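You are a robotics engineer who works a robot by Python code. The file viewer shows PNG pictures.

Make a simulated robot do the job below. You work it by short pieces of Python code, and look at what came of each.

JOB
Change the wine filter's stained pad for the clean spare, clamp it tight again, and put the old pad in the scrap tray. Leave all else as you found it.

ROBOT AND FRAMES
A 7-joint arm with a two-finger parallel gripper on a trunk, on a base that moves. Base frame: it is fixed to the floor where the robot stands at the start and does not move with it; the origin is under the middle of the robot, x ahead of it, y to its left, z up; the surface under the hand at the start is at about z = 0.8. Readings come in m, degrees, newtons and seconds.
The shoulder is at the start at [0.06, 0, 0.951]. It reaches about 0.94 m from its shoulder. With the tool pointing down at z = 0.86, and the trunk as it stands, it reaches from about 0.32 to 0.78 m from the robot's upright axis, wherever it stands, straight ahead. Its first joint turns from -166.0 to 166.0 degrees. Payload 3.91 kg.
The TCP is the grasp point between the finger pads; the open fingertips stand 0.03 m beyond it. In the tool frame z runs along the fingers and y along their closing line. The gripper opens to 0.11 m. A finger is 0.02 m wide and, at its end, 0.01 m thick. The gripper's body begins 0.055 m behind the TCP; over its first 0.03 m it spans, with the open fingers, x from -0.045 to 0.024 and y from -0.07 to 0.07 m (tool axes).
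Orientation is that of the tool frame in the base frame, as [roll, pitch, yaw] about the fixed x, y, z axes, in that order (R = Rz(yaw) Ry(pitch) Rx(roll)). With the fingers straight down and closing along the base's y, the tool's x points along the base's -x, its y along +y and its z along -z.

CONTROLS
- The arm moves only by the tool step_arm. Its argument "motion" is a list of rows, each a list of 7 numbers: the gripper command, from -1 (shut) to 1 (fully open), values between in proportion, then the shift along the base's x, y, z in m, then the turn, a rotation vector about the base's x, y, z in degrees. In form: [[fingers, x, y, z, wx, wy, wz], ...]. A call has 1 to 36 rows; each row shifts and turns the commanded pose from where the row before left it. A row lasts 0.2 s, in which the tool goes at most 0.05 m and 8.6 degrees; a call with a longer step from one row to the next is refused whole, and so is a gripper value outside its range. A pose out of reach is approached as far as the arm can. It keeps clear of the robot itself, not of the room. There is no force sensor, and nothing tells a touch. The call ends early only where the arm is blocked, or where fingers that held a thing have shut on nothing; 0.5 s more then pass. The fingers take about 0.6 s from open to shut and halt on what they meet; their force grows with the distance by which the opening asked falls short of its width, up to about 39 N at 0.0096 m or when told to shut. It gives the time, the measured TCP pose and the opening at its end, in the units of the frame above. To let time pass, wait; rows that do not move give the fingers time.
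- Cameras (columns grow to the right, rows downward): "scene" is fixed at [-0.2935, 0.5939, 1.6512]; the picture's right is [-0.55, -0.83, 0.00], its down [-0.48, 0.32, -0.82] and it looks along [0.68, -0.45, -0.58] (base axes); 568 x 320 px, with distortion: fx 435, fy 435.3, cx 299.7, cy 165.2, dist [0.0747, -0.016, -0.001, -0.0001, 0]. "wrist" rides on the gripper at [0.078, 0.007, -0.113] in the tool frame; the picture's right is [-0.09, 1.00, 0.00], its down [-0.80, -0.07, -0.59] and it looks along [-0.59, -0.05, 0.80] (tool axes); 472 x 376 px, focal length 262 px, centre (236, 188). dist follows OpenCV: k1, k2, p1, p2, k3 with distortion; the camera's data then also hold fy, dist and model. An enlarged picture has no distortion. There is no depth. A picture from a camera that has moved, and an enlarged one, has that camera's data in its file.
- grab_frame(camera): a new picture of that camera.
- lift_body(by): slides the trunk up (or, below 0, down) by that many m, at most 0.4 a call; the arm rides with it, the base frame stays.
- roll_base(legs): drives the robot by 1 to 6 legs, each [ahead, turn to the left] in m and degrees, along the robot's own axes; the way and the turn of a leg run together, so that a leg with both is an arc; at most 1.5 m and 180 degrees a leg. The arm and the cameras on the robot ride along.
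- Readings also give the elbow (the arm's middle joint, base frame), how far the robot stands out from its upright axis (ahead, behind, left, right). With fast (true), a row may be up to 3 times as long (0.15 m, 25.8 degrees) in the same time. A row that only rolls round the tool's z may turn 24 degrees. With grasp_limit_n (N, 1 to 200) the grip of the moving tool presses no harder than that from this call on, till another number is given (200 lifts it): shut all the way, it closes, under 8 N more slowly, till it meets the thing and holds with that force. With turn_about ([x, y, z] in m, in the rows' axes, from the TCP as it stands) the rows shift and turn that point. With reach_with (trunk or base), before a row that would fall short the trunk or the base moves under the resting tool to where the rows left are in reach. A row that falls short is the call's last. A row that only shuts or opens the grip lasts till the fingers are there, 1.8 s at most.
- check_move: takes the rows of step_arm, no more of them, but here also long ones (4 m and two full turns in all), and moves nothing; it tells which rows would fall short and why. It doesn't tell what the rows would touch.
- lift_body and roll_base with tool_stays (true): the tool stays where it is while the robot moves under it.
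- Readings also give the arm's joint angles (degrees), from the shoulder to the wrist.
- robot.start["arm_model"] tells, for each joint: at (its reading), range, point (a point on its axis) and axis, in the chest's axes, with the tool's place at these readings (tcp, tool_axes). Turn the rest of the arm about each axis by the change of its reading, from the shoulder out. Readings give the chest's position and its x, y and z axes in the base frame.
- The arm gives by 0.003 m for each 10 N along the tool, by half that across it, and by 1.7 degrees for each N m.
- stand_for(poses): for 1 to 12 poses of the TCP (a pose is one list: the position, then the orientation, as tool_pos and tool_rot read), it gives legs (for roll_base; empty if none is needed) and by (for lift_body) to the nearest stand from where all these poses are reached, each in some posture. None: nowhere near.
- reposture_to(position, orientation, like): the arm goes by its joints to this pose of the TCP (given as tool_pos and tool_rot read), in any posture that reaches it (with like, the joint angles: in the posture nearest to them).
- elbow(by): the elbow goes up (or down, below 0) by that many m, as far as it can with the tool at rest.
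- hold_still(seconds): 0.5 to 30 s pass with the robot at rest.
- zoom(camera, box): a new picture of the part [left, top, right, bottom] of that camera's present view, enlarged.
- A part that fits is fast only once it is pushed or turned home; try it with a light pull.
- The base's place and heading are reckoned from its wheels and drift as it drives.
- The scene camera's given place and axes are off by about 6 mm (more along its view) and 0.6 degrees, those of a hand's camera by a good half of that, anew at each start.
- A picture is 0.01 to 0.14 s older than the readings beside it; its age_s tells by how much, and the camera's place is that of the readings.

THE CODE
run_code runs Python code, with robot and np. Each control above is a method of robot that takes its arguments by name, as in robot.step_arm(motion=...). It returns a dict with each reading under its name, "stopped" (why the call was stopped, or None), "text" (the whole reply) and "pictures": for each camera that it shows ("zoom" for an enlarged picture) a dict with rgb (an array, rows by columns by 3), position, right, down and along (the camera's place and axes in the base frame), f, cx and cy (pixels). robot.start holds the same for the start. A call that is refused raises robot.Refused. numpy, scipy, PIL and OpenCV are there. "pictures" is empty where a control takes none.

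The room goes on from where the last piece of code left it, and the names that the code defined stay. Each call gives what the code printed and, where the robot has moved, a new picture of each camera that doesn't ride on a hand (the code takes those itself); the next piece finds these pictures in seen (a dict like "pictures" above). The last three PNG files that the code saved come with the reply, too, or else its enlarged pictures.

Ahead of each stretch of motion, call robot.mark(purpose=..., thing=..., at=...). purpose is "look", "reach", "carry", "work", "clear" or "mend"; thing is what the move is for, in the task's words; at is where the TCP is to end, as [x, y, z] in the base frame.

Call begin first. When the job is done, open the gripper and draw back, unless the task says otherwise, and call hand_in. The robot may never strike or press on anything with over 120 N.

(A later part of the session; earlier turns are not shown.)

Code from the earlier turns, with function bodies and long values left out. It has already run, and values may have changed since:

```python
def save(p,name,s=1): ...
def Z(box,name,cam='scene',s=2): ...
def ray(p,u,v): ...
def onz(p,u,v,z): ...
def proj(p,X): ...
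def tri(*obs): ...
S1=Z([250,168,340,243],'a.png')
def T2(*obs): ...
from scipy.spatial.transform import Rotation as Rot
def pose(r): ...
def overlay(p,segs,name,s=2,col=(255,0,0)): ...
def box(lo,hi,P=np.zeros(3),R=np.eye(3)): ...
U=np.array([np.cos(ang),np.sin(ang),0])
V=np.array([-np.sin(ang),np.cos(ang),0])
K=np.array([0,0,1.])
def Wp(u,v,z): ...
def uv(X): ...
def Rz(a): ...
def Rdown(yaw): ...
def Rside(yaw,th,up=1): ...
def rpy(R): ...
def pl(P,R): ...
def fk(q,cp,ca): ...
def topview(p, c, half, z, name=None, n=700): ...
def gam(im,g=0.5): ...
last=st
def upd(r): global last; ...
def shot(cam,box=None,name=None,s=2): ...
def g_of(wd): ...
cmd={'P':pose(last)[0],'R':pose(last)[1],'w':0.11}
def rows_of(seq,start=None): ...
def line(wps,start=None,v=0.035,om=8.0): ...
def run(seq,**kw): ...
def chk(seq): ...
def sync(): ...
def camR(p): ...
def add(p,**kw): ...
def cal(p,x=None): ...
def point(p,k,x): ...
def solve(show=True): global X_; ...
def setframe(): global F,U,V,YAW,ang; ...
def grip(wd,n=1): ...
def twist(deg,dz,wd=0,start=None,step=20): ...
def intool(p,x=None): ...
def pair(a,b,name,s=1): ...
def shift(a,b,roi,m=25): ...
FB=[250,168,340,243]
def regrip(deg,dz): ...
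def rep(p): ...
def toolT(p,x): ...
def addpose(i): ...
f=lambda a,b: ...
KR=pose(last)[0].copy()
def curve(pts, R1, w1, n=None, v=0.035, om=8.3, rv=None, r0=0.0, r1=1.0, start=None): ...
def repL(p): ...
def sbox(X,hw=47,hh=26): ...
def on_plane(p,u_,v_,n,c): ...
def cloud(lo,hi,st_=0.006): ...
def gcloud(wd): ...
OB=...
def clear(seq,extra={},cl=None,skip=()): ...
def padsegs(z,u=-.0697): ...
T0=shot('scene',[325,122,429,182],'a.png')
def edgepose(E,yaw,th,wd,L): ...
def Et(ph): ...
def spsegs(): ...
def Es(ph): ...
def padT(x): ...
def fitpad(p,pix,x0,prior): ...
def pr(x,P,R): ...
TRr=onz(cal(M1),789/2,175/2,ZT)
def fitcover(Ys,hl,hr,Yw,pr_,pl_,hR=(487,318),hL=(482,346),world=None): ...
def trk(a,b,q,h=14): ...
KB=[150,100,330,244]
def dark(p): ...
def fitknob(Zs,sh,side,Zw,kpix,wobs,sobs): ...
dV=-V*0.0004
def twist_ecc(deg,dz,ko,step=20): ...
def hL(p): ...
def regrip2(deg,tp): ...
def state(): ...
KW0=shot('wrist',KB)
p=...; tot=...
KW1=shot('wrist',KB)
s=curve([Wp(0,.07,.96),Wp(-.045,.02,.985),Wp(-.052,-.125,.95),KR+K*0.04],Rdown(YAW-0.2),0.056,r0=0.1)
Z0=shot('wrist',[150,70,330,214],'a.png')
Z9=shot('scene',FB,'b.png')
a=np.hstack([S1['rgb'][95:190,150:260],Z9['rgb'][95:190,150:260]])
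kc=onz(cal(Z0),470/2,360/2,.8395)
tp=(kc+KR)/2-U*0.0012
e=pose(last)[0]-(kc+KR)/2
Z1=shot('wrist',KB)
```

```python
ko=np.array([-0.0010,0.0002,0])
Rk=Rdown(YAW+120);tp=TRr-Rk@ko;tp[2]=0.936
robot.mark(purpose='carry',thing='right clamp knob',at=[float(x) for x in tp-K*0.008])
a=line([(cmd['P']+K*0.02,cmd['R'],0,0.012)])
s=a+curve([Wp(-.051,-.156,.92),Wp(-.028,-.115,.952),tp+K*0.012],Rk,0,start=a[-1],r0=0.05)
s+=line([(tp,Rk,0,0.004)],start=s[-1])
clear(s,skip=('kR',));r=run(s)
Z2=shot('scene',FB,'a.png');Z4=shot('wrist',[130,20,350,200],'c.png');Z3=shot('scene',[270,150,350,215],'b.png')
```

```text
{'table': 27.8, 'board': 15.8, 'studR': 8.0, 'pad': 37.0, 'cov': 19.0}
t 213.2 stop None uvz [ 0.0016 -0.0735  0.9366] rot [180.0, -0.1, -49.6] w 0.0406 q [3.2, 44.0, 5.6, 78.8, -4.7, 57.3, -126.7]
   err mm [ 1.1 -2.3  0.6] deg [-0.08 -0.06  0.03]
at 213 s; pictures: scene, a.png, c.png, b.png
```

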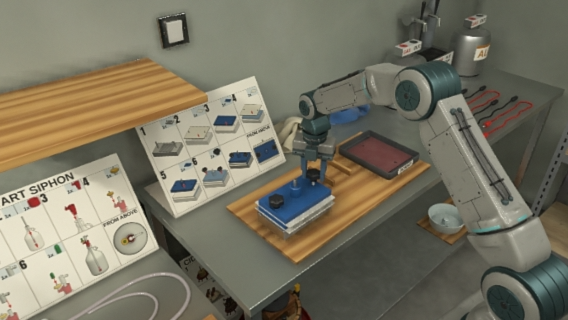

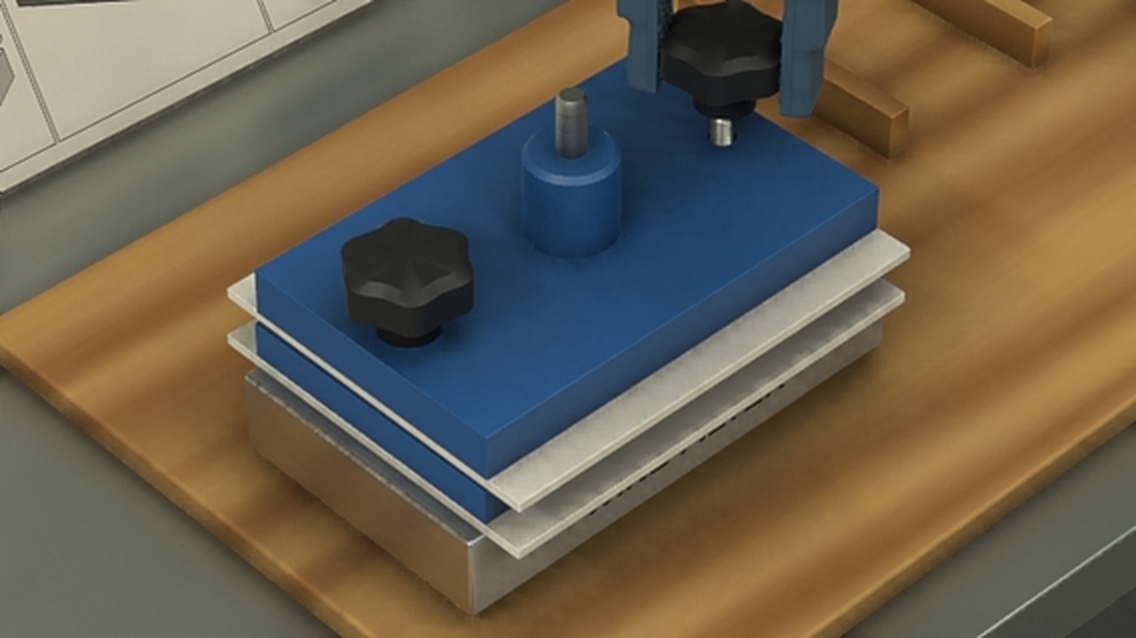

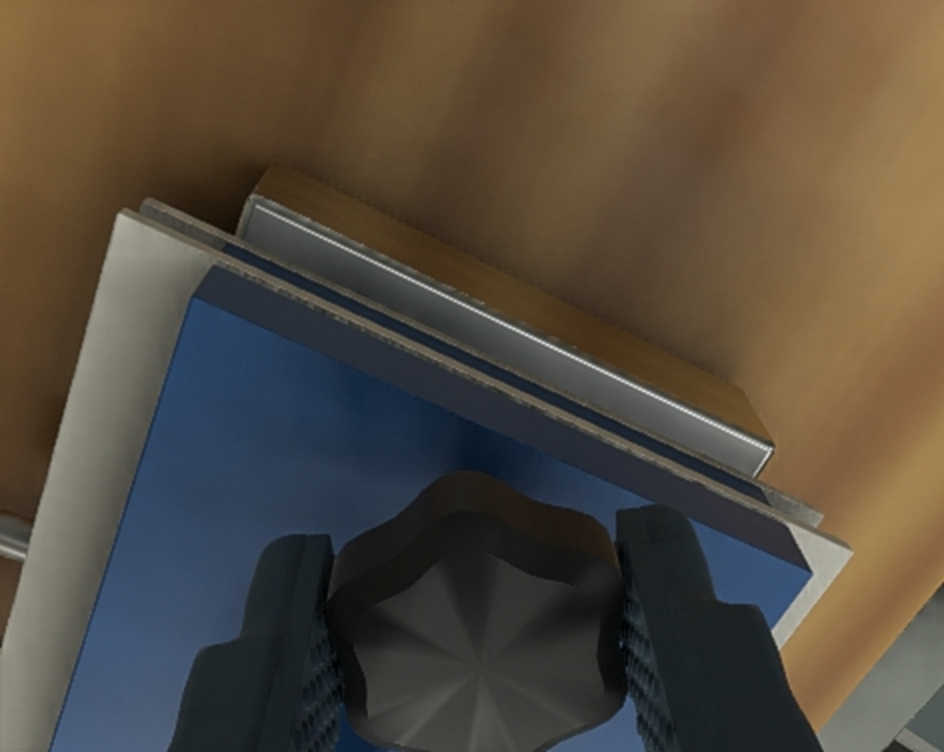

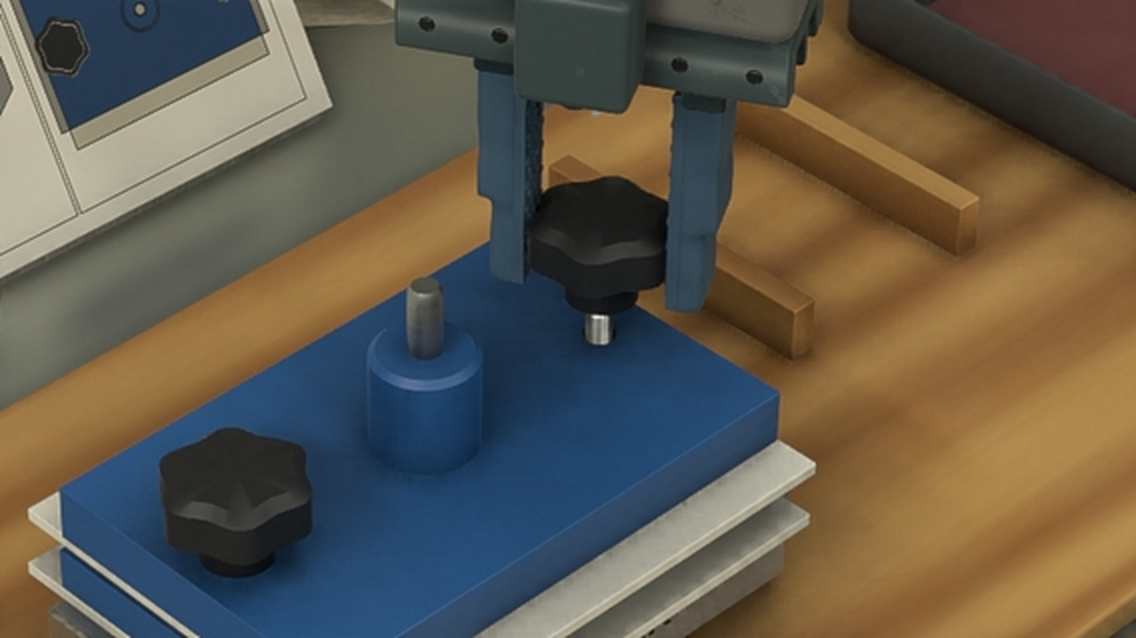

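```python
for roi in [(336,40,385,72),(340,45,382,82),(338,30,384,60)]: print(shift(S1,Z2,roi))
sh=shift(S1,Z2,(338,30,384,60))[:2]
top=TRr.copy();top[2]=.9144
q=proj(cal(S1),top)+sh;Xq=onz(cal(S1),q[0],q[1],.93);sh3=proj(cal(Z3),Xq)-proj(cal(S1),top)
ko=fitknob(Z3,sh3,'R',Z4,(481,672),[(Z4,point(None,'c_fr',X_)+dV,(192,296)),(Z4,point(None,'c_nr',X_)+dV,(812,573)),(Z4,point(None,'w_fr',X_),(144,200)),(Z4,point(None,'w_nr',X_),(824,515))],dict(g_m0=(427,23),g_m1=(500,35),g_m2=(679,65),g_m3=(754,77)))
```

```text
[ -0.1928 -18.403    0.6349]
[  0.1926 -19.1128   0.5264]
[  1.2357 -17.8525   0.7911]
tool [ 0.0014 -0.0727  0.9358] knob in tool [-0.0016  0.0002  0.0076] knob-home mm [ 0.6398 -1.0018 13.824 ] [-1.  -0.2  1.  -0.3 -0.5  0.4 -0.6  0.4  0.9 -0.4 -0.2 -0.3 -0.1  0.4
 -0.1  0.3  0.7 -0.4  0.7 -0.3 -0.4  1.  -1.  -0.3  0.2 -0.7]
at 213 s; pictures: none, as the robot has not moved
```

```python
p1=cmd['P']-U*0.0003+V*0.0006
r=run(line([(p1-K*0.0015,cmd['R'],0,0.002),(p1-K*0.006,cmd['R'],0,0.0015)]))
Z5b=shot('scene',[270,150,350,215],'a.png');Z6=shot('wrist',[130,20,350,200],'c.png')
s_=shift(Z3,Z5b,(270,95,330,140));print(s_,shift(Z4,Z6,(170,235,310,370)))
ko=fitknob(Z5b,sh3+s_[:2],'R',Z6,(481,672),[(Z6,point(None,k,X_)+d,trk(Z4,Z6,q,8)) for k,d,q in (('c_fr',dV,(192,296)),('c_nr',dV,(812,573)))],{k:trk(Z3,Z5b,q,8) for k,q in dict(g_m0=(427,23),g_m1=(500,35),g_m2=(679,65),g_m3=(754,77)).items()})
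```

```text
t 214.4 stop None uvz [-0.0005 -0.0712  0.9318] rot [180.0, 0.0, -49.6] w 0.0406 q [3.1, 44.3, 5.6, 79.1, -4.7, 56.8, -126.6]
   err mm [-0.7 -0.6  1.8] deg [-0.    0.    0.03]
[-0.456   8.0229  0.987 ] [ 0.0076 -0.2001  0.9753]
tool [ 0.0002 -0.071   0.9316] knob in tool [-0.0016  0.0003  0.0076] knob-home mm [-0.6337  0.6369  9.674 ] [-1.4 -0.3  1.3 -0.3 -0.4 -0.1 -0.4  0.1 -0.1  0.3 -0.1  0.5  0.9 -0.4
  0.9 -0.1  0.9  0.4 -0.2 -0.2  0.1 -0.4]
at 214 s; pictures: scene, a.png, c.png
```

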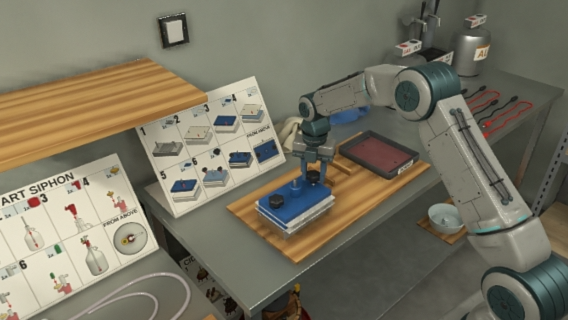

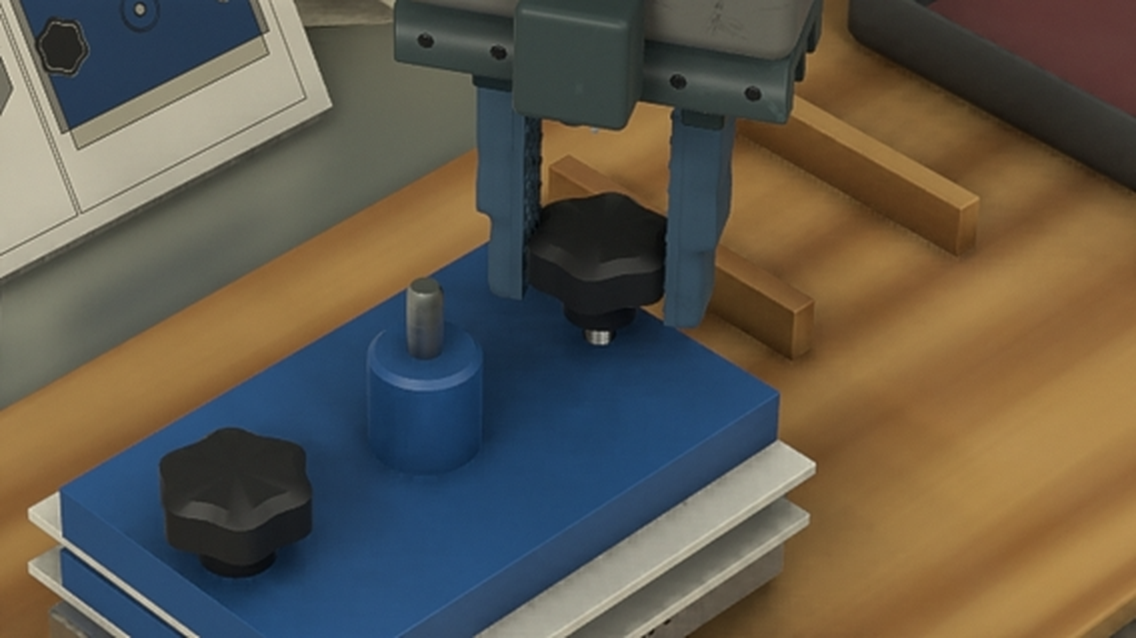

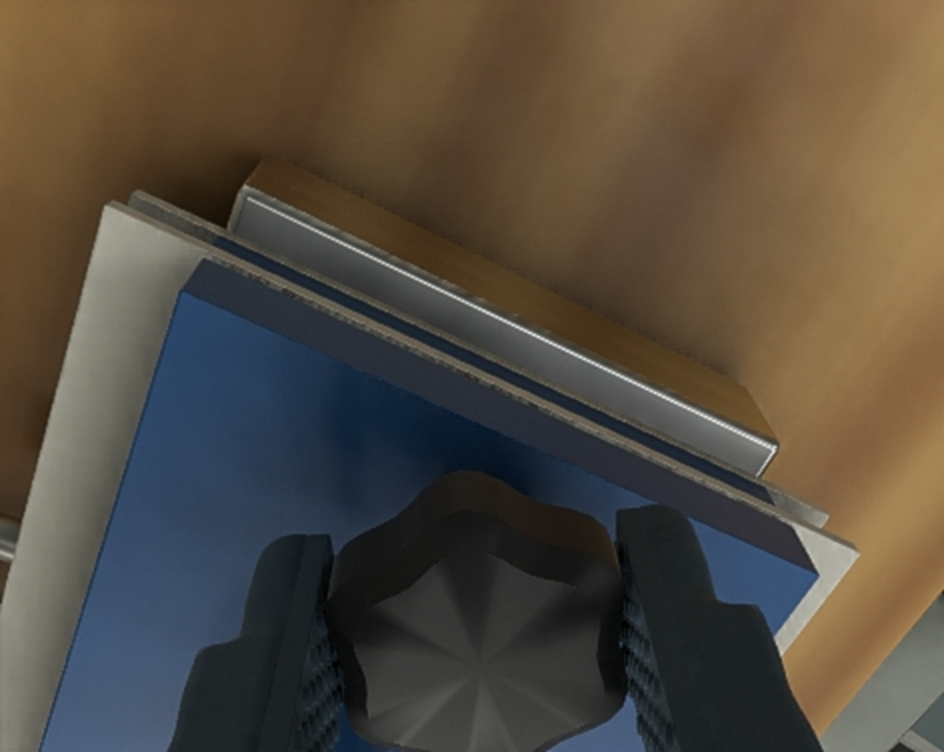

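```python
p1=cmd['P']+U*0.0004-V*0.0003
r=run(line([(p1-K*0.001,cmd['R'],0,0.002),(p1-K*0.0058,cmd['R'],0,0.0016)]))
Z5b=shot('scene',[270,150,350,215],'a.png');Z6=shot('wrist',[130,20,350,200],'c.png')
s_=shift(Z3,Z5b,(270,95,330,140));print(s_,shift(Z4,Z6,(170,235,310,370)))
ko=fitknob(Z5b,sh3+s_[:2],'R',Z6,(481,672),[(Z6,point(None,k,X_)+d,trk(Z4,Z6,q,8)) for k,d,q in (('c_fr',dV,(192,296)),('c_nr',dV,(812,573)))],{k:trk(Z3,Z5b,q,8) for k,q in dict(g_m0=(427,23),g_m1=(500,35),g_m2=(679,65),g_m3=(754,77)).items()})
def hR(p): 
    a=shift(S1,p,(353,42,380,70),10);b=shift(S1,p,(353,60,384,84),10);return np.round(-a[1]/1.217,2),np.round(a[[0,2]],2),np.round(-b[1]/1.217,2),np.round(b[[0,2]],2)
Z5=shot('scene',FB);print(hR(Z5))
```

```text
t 215.4 stop None uvz [ 0.0012 -0.0705  0.9282] rot [180.0, 0.0, -49.6] w 0.0406 q [3.1, 44.6, 5.6, 79.3, -4.7, 56.4, -126.5]
   err mm [0.6 0.4 4. ] deg [-0.    0.    0.03]
[-0.9238 14.1101  0.983 ] [ 0.077  -0.0896  0.902 ]
tool [-0.0001 -0.0705  0.9278] knob in tool [-0.0016  0.0003  0.0076] knob-home mm [-0.9344  1.21    5.813 ] [-1.4 -0.3  1.3 -0.4 -0.1 -0.  -0.2  0.4 -0.2  0.1 -0.2  0.3  0.7 -0.4
  0.9 -0.1 -1.6 -0.2 -0.5 -0.3  0.2 -0.5]
(np.float64(4.67), array([1.12, 0.91]), np.float64(4.39), array([1.4, 0.9]))
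at 215 s; pictures: scene, a.png, c.png
```

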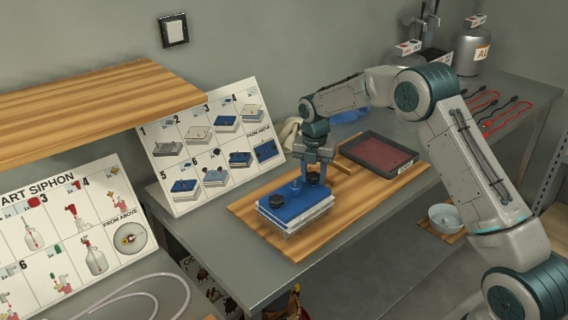

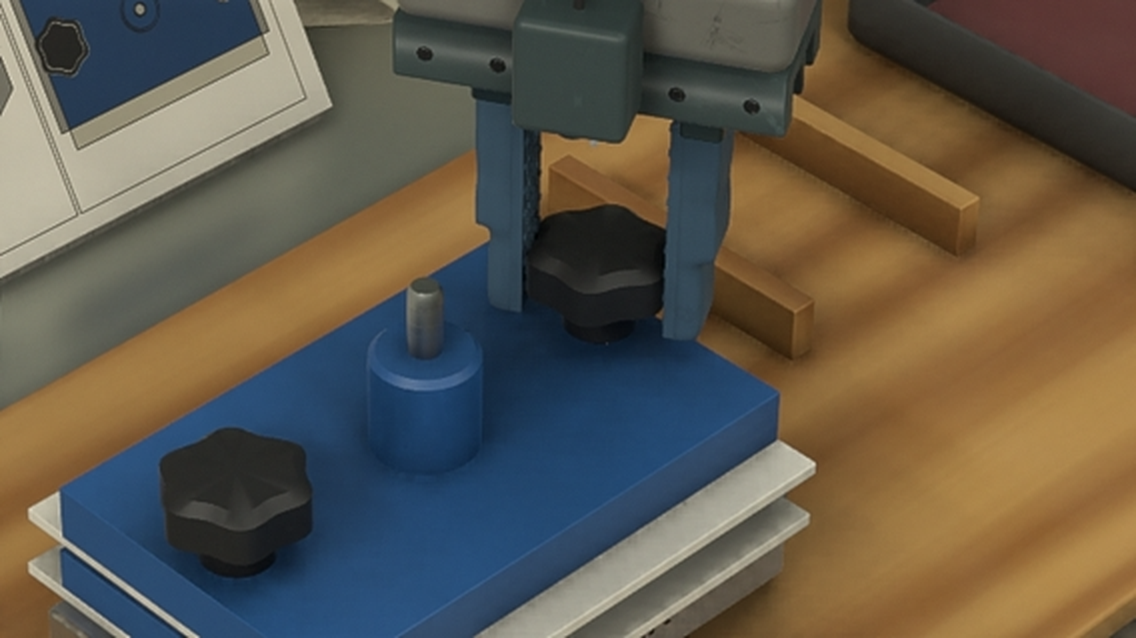

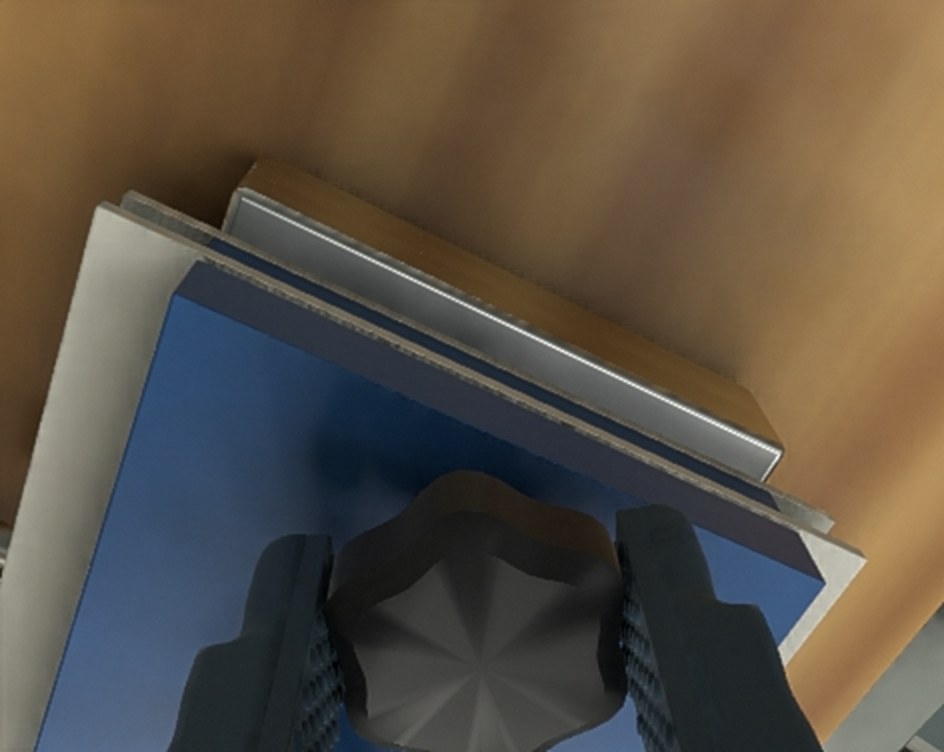

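```python
robot.mark(purpose='work',thing='right clamp knob (screw on)',at=[float(x) for x in Wp(0,-.07,.923)])
r=run(twist_ecc(-300,-0.00105,np.array([-.0006,0,0])));tot=300
for k in range(3):
    r=run(regrip2(300,Wp(0,-.0701,.926-k*.00105)))
    p=shot('scene',FB,'a.png');h_=hR(p);print('open',tot,h_,'expected',5-tot/288,'filter',shift(Z5,p,(225,230,275,305)))
    if abs(h_[0]-(4.8-tot/288))>0.6: break
    r=run(grip(0)+twist(-300,-0.00105,step=23));tot+=300
    if r['stopped'] or r['gripper_width']>0.0412: break
print(tot)
```

```text
t 218.7 stop None uvz [ 0.0003 -0.0702  0.9264] rot [180.0, 0.1, 10.6] w 0.0406 q [-32.2, 59.0, -58.5, 79.2, 50.9, 70.0, 139.0]
   err mm [-0.5  0.2  3.2] deg [-0.02  0.1   0.23]
t 222.3 stop None uvz [ 0.0009 -0.0707  0.9246] rot [179.6, -0.2, -49.5] w 0.0563 q [1.9, 44.7, 4.0, 79.3, -3.7, 56.4, -127.2]
   err mm [ 0.9 -0.6 -1.4] deg [-0.41  0.17  0.13]
open 300 (np.float64(3.8), array([1.94, 0.92]), np.float64(3.67), array([1.54, 0.94])) expected 3.958333333333333 filter [ 0.0274 -0.0338  0.9995]
t 226.0 stop None uvz [ 0.0002 -0.0714  0.9235] rot [179.8, 0.0, 10.3] w 0.0407 q [-32.6, 59.2, -58.9, 79.8, 51.5, 69.6, 138.6]
   err mm [ 0.2 -1.3 -1.5] deg [-0.2  -0.04 -0.07]
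t 229.5 stop None uvz [ 0.0013 -0.0706  0.9229] rot [179.5, 0.1, -49.1] w 0.0558 q [2.6, 45.0, 4.9, 79.0, -4.4, 56.6, -127.2]
   err mm [ 1.3 -0.5 -2. ] deg [-0.25  0.44  0.53]
open 600 (np.float64(2.71), array([0.59, 0.92]), np.float64(2.55), array([1.46, 0.95])) expected 2.9166666666666665 filter [ 0.0337 -0.0522  0.9994]
t 233.2 stop None uvz [-0.0003 -0.0708  0.9223] rot [179.9, 0.1, 10.2] w 0.0408 q [-32.8, 59.9, -59.6, 79.4, 52.3, 70.2, 138.6]
   err mm [-0.3 -0.7 -1.6] deg [-0.12  0.08 -0.17]
t 236.7 stop None uvz [ 0.0007 -0.0711  0.9219] rot [179.7, 0.1, -49.5] w 0.0557 q [2.3, 44.9, 4.4, 79.4, -4.0, 56.0, -127.2]
   err mm [ 0.7 -1.  -2. ] deg [-0.12  0.29  0.13]
open 900 (np.float64(1.69), array([0.68, 0.93]), np.float64(1.61), array([1.21, 0.96])) expected 1.875 filter [ 0.0374 -0.0826  0.9991]
t 240.4 stop None uvz [ 0.0008 -0.0699  0.9223] rot [179.8, -0.1, 10.4] w 0.0406 q [-32.6, 59.5, -58.7, 79.7, 51.7, 69.3, 138.7]
   err mm [ 0.8  0.2 -0.6] deg [-0.18 -0.13  0.03]
1200
at 240 s; pictures: scene, a.png
```

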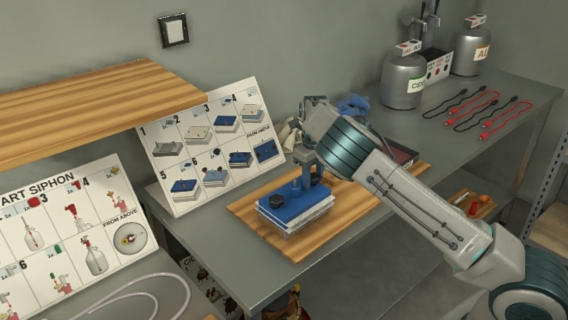

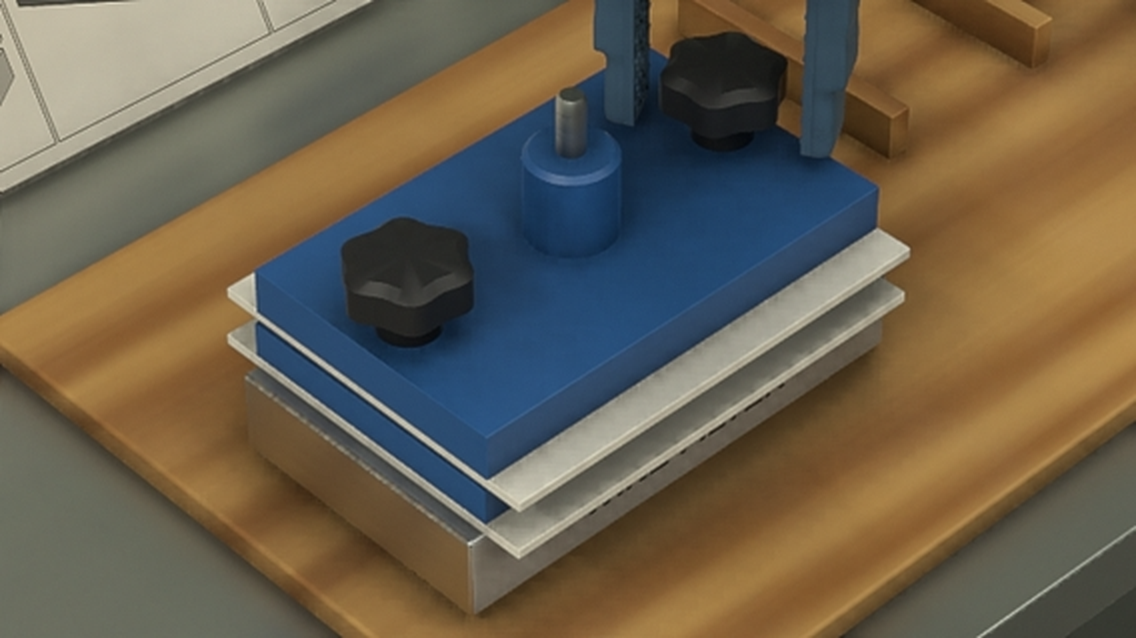

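```python
r=run(regrip2(300,Wp(0,-.0701,.9232)))
p=shot('scene',FB);print('open',tot,hR(p))
r=run(grip(0)+twist(-230,-0.0008,step=20));tot+=230
def state():
    p=shot('scene',FB);P,R=pose(last);lag=Rot.from_matrix(R@cmd['R'].T).as_rotvec(degrees=True)[2]
    f1=shift(Z5,p,(225,265,275,312))[:2];f2=shift(Z5,p,(105,135,140,200))[:2]
    print('>>',tot,'lag',round(lag,2),'w',last['gripper_width'],'filter',f1,f2);return lag,last['gripper_width'],max(np.abs(f1).max(),np.abs(f2).max()),p
lag,wd,fm,p=state();KW0=shot('wrist',KB)
for d in (15,12,10,7,5,5,5):
    if r['stopped'] or lag>1.2 or wd>0.0413 or fm>1.5: break
    r=run(twist(-d,0,step=8));tot+=d
    lag,wd,fm,p=state()
save(p,'a.png',2);KW1=shot('wrist',KB);pair({'rgb':gam(KW0['rgb'],.6)},{'rgb':gam(KW1['rgb'],.6)},'b.png',1.8)
```

```text
t 243.9 stop None uvz [ 0.0021 -0.0694  0.9203] rot [179.7, -0.2, -49.4] w 0.056 q [1.4, 45.1, 3.2, 79.4, -3.0, 55.8, -127.8]
   err mm [ 2.1  0.7 -2.9] deg [-0.35  0.1   0.23]
open 1200 (np.float64(0.67), array([0.98, 0.93]), np.float64(0.77), array([0.82, 0.96]))
t 247.2 stop None uvz [-0.0005 -0.0707  0.9191] rot [179.7, 0.1, 80.3] w 0.0409 q [-27.3, 53.7, -46.5, 80.1, 40.9, 63.3, 74.4]
   err mm [-0.5 -0.6 -3.3] deg [-0.15 -0.28 -0.07]
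>> 1430 lag -0.07 w 0.0409 filter [-0.0591 -0.2146] [ 0.0226 -0.0639]
t 247.9 stop None uvz [-0.0005 -0.0707  0.919 ] rot [179.6, 0.0, 65.6] w 0.0409 q [-29.2, 55.4, -50.6, 80.1, 44.5, 65.0, 87.0]
   err mm [-0.5 -0.6 -3.4] deg [-0.17 -0.36  0.23]
>> 1445 lag 0.23 w 0.0409 filter [-0.107  -0.2403] [ 0.0197 -0.0652]
t 248.6 stop None uvz [-0.0005 -0.0708  0.919 ] rot [179.7, 0.0, 53.8] w 0.0409 q [-30.1, 56.3, -52.4, 80.0, 46.1, 65.9, 98.1]
   err mm [-0.5 -0.7 -3.4] deg [-0.18 -0.24  0.43]
>> 1457 lag 0.43 w 0.0409 filter [-0.1464 -0.265 ] [ 0.0155 -0.0773]
t 249.3 stop None uvz [-0.0005 -0.0708  0.919 ] rot [179.8, 0.1, 44.3] w 0.0409 q [-30.7, 57.1, -53.9, 79.8, 47.3, 66.8, 107.1]
   err mm [-0.5 -0.7 -3.4] deg [-0.21 -0.07  0.93]
>> 1467 lag 0.93 w 0.0409 filter [-0.1639 -0.2837] [ 0.0237 -0.0803]
t 249.8 stop None uvz [-0.0004 -0.0708  0.919 ] rot [-179.9, 0.2, 37.8] w 0.0409 q [-30.9, 57.7, -54.8, 79.6, 48.2, 67.6, 113.1]
   err mm [-0.4 -0.7 -3.4] deg [-0.04  0.22  1.43]
>> 1474 lag 1.43 w 0.0409 filter [-0.1748 -0.3071] [ 0.0257 -0.0895]
at 250 s; pictures: scene, a.png, b.png
```

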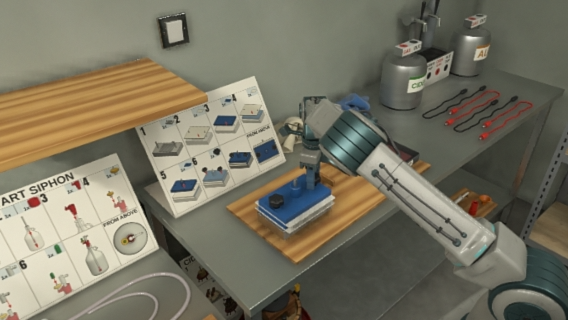

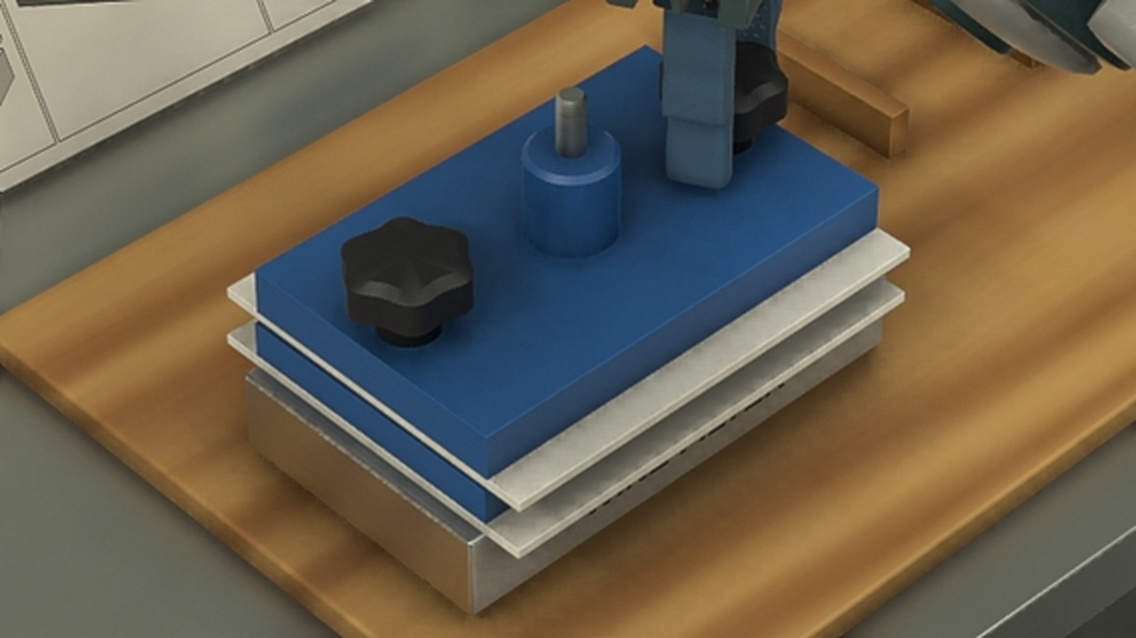

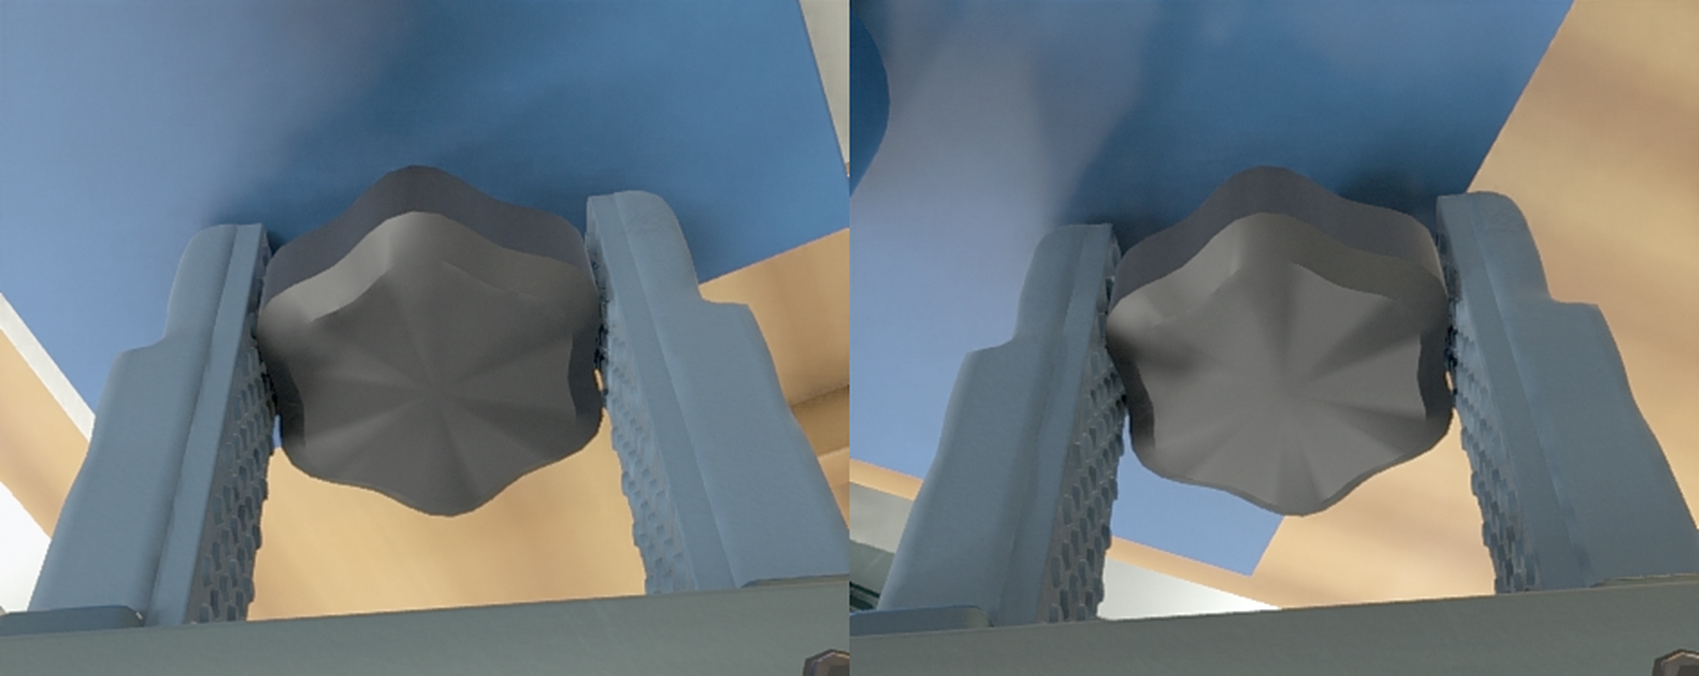

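```python
fp=Wp(-.11,-.16,1.07)
robot.mark(purpose='clear',thing='wine filter',at=[float(x) for x in fp])
a=grip(0.056)
s=a+curve([cmd['P']+K*0.06,fp],None,0.11,rv=[0,0,80],r0=0.25,start=a[-1])
OB['kR']=([-.015,-.085,.887],[.015,-.055,.915]);clear(s);chk(s)
r=run(s)
Fa=shot('scene',FB,'a.png');Fb=shot('scene',[215,110,445,290],'b.png')
print('stem L',shift(S1,Fa,(186,164,224,180),10),'stem R',shift(S1,Fa,(343,70,382,84),10),'cover',shift(S1,Fa,(258,40,315,135),10),'base',shift(S1,Fa,(215,280,255,312),10))
Fc=shot('scene',[325,122,429,182],'c.png');print('tray',shift(T0,Fc,(390,195,490,285)))
```

```text
{'filter': 26.4, 'studR': 22.6, 'kR': 7.9, 'pad': 23.4, 'cov': 5.4, 'bos': 10.5, 'spout': 21.4}
every row is in reach
t 253.3 stop None uvz [-0.1079 -0.1621  1.0663] rot [179.7, 0.0, 116.4] w 0.1101 q [-22.7, 31.3, -49.3, 90.7, 25.1, 69.4, 32.5]
   err mm [ 2.1 -2.1 -3.7] deg [ 0.13 -0.27  0.03]
stem L [ 0.445  -0.1595  0.9546] stem R [ 0.0718 -0.0034  0.9815] cover [ 0.3559 -0.2679  0.9875] base [ 0.3579 -0.2941  0.9803]
tray [-0.149  -0.1567  0.9468]
at 253 s; pictures: scene, a.png, b.png, c.png
```

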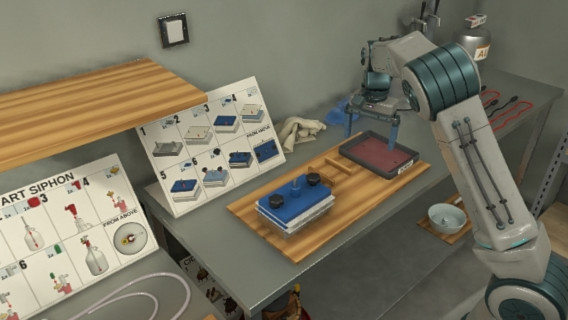

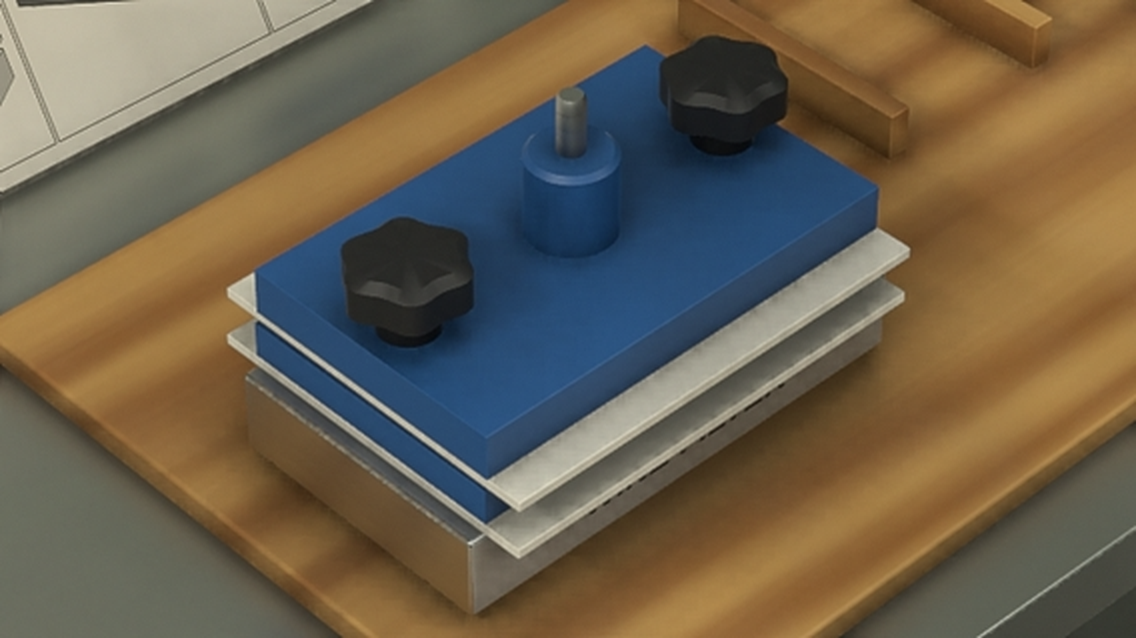

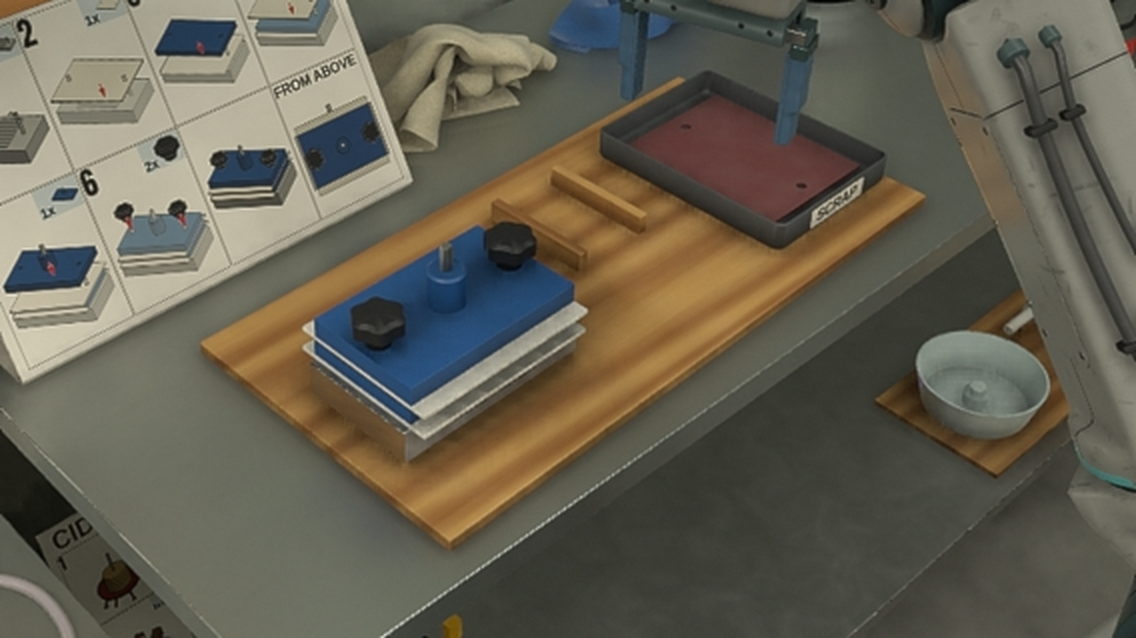

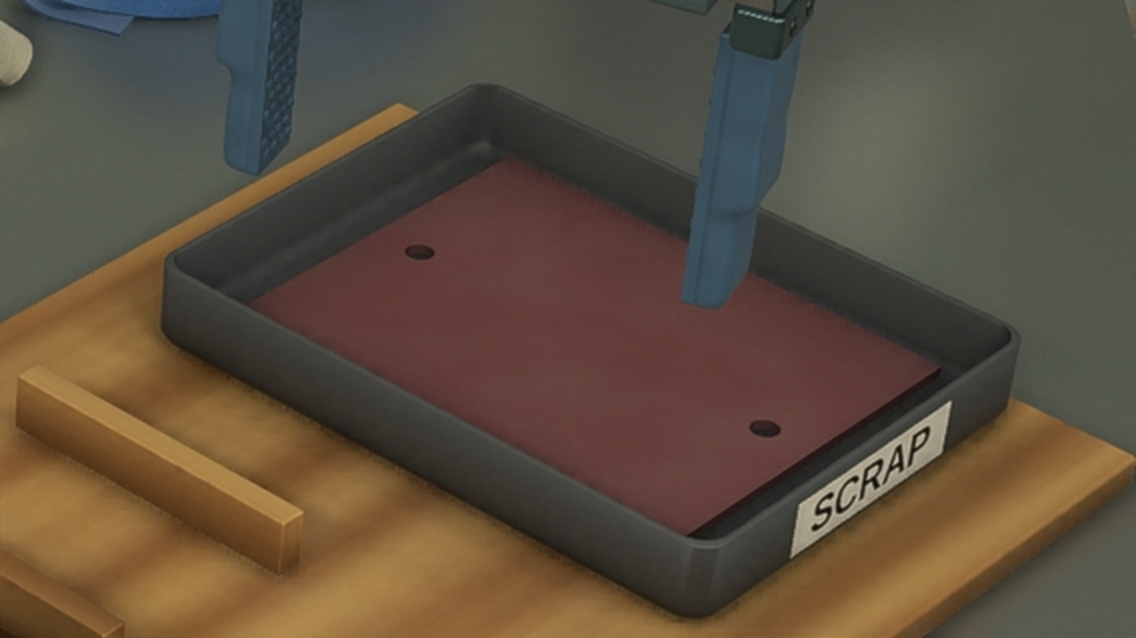

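Request:
hand_in()

```text
Handed in.
```

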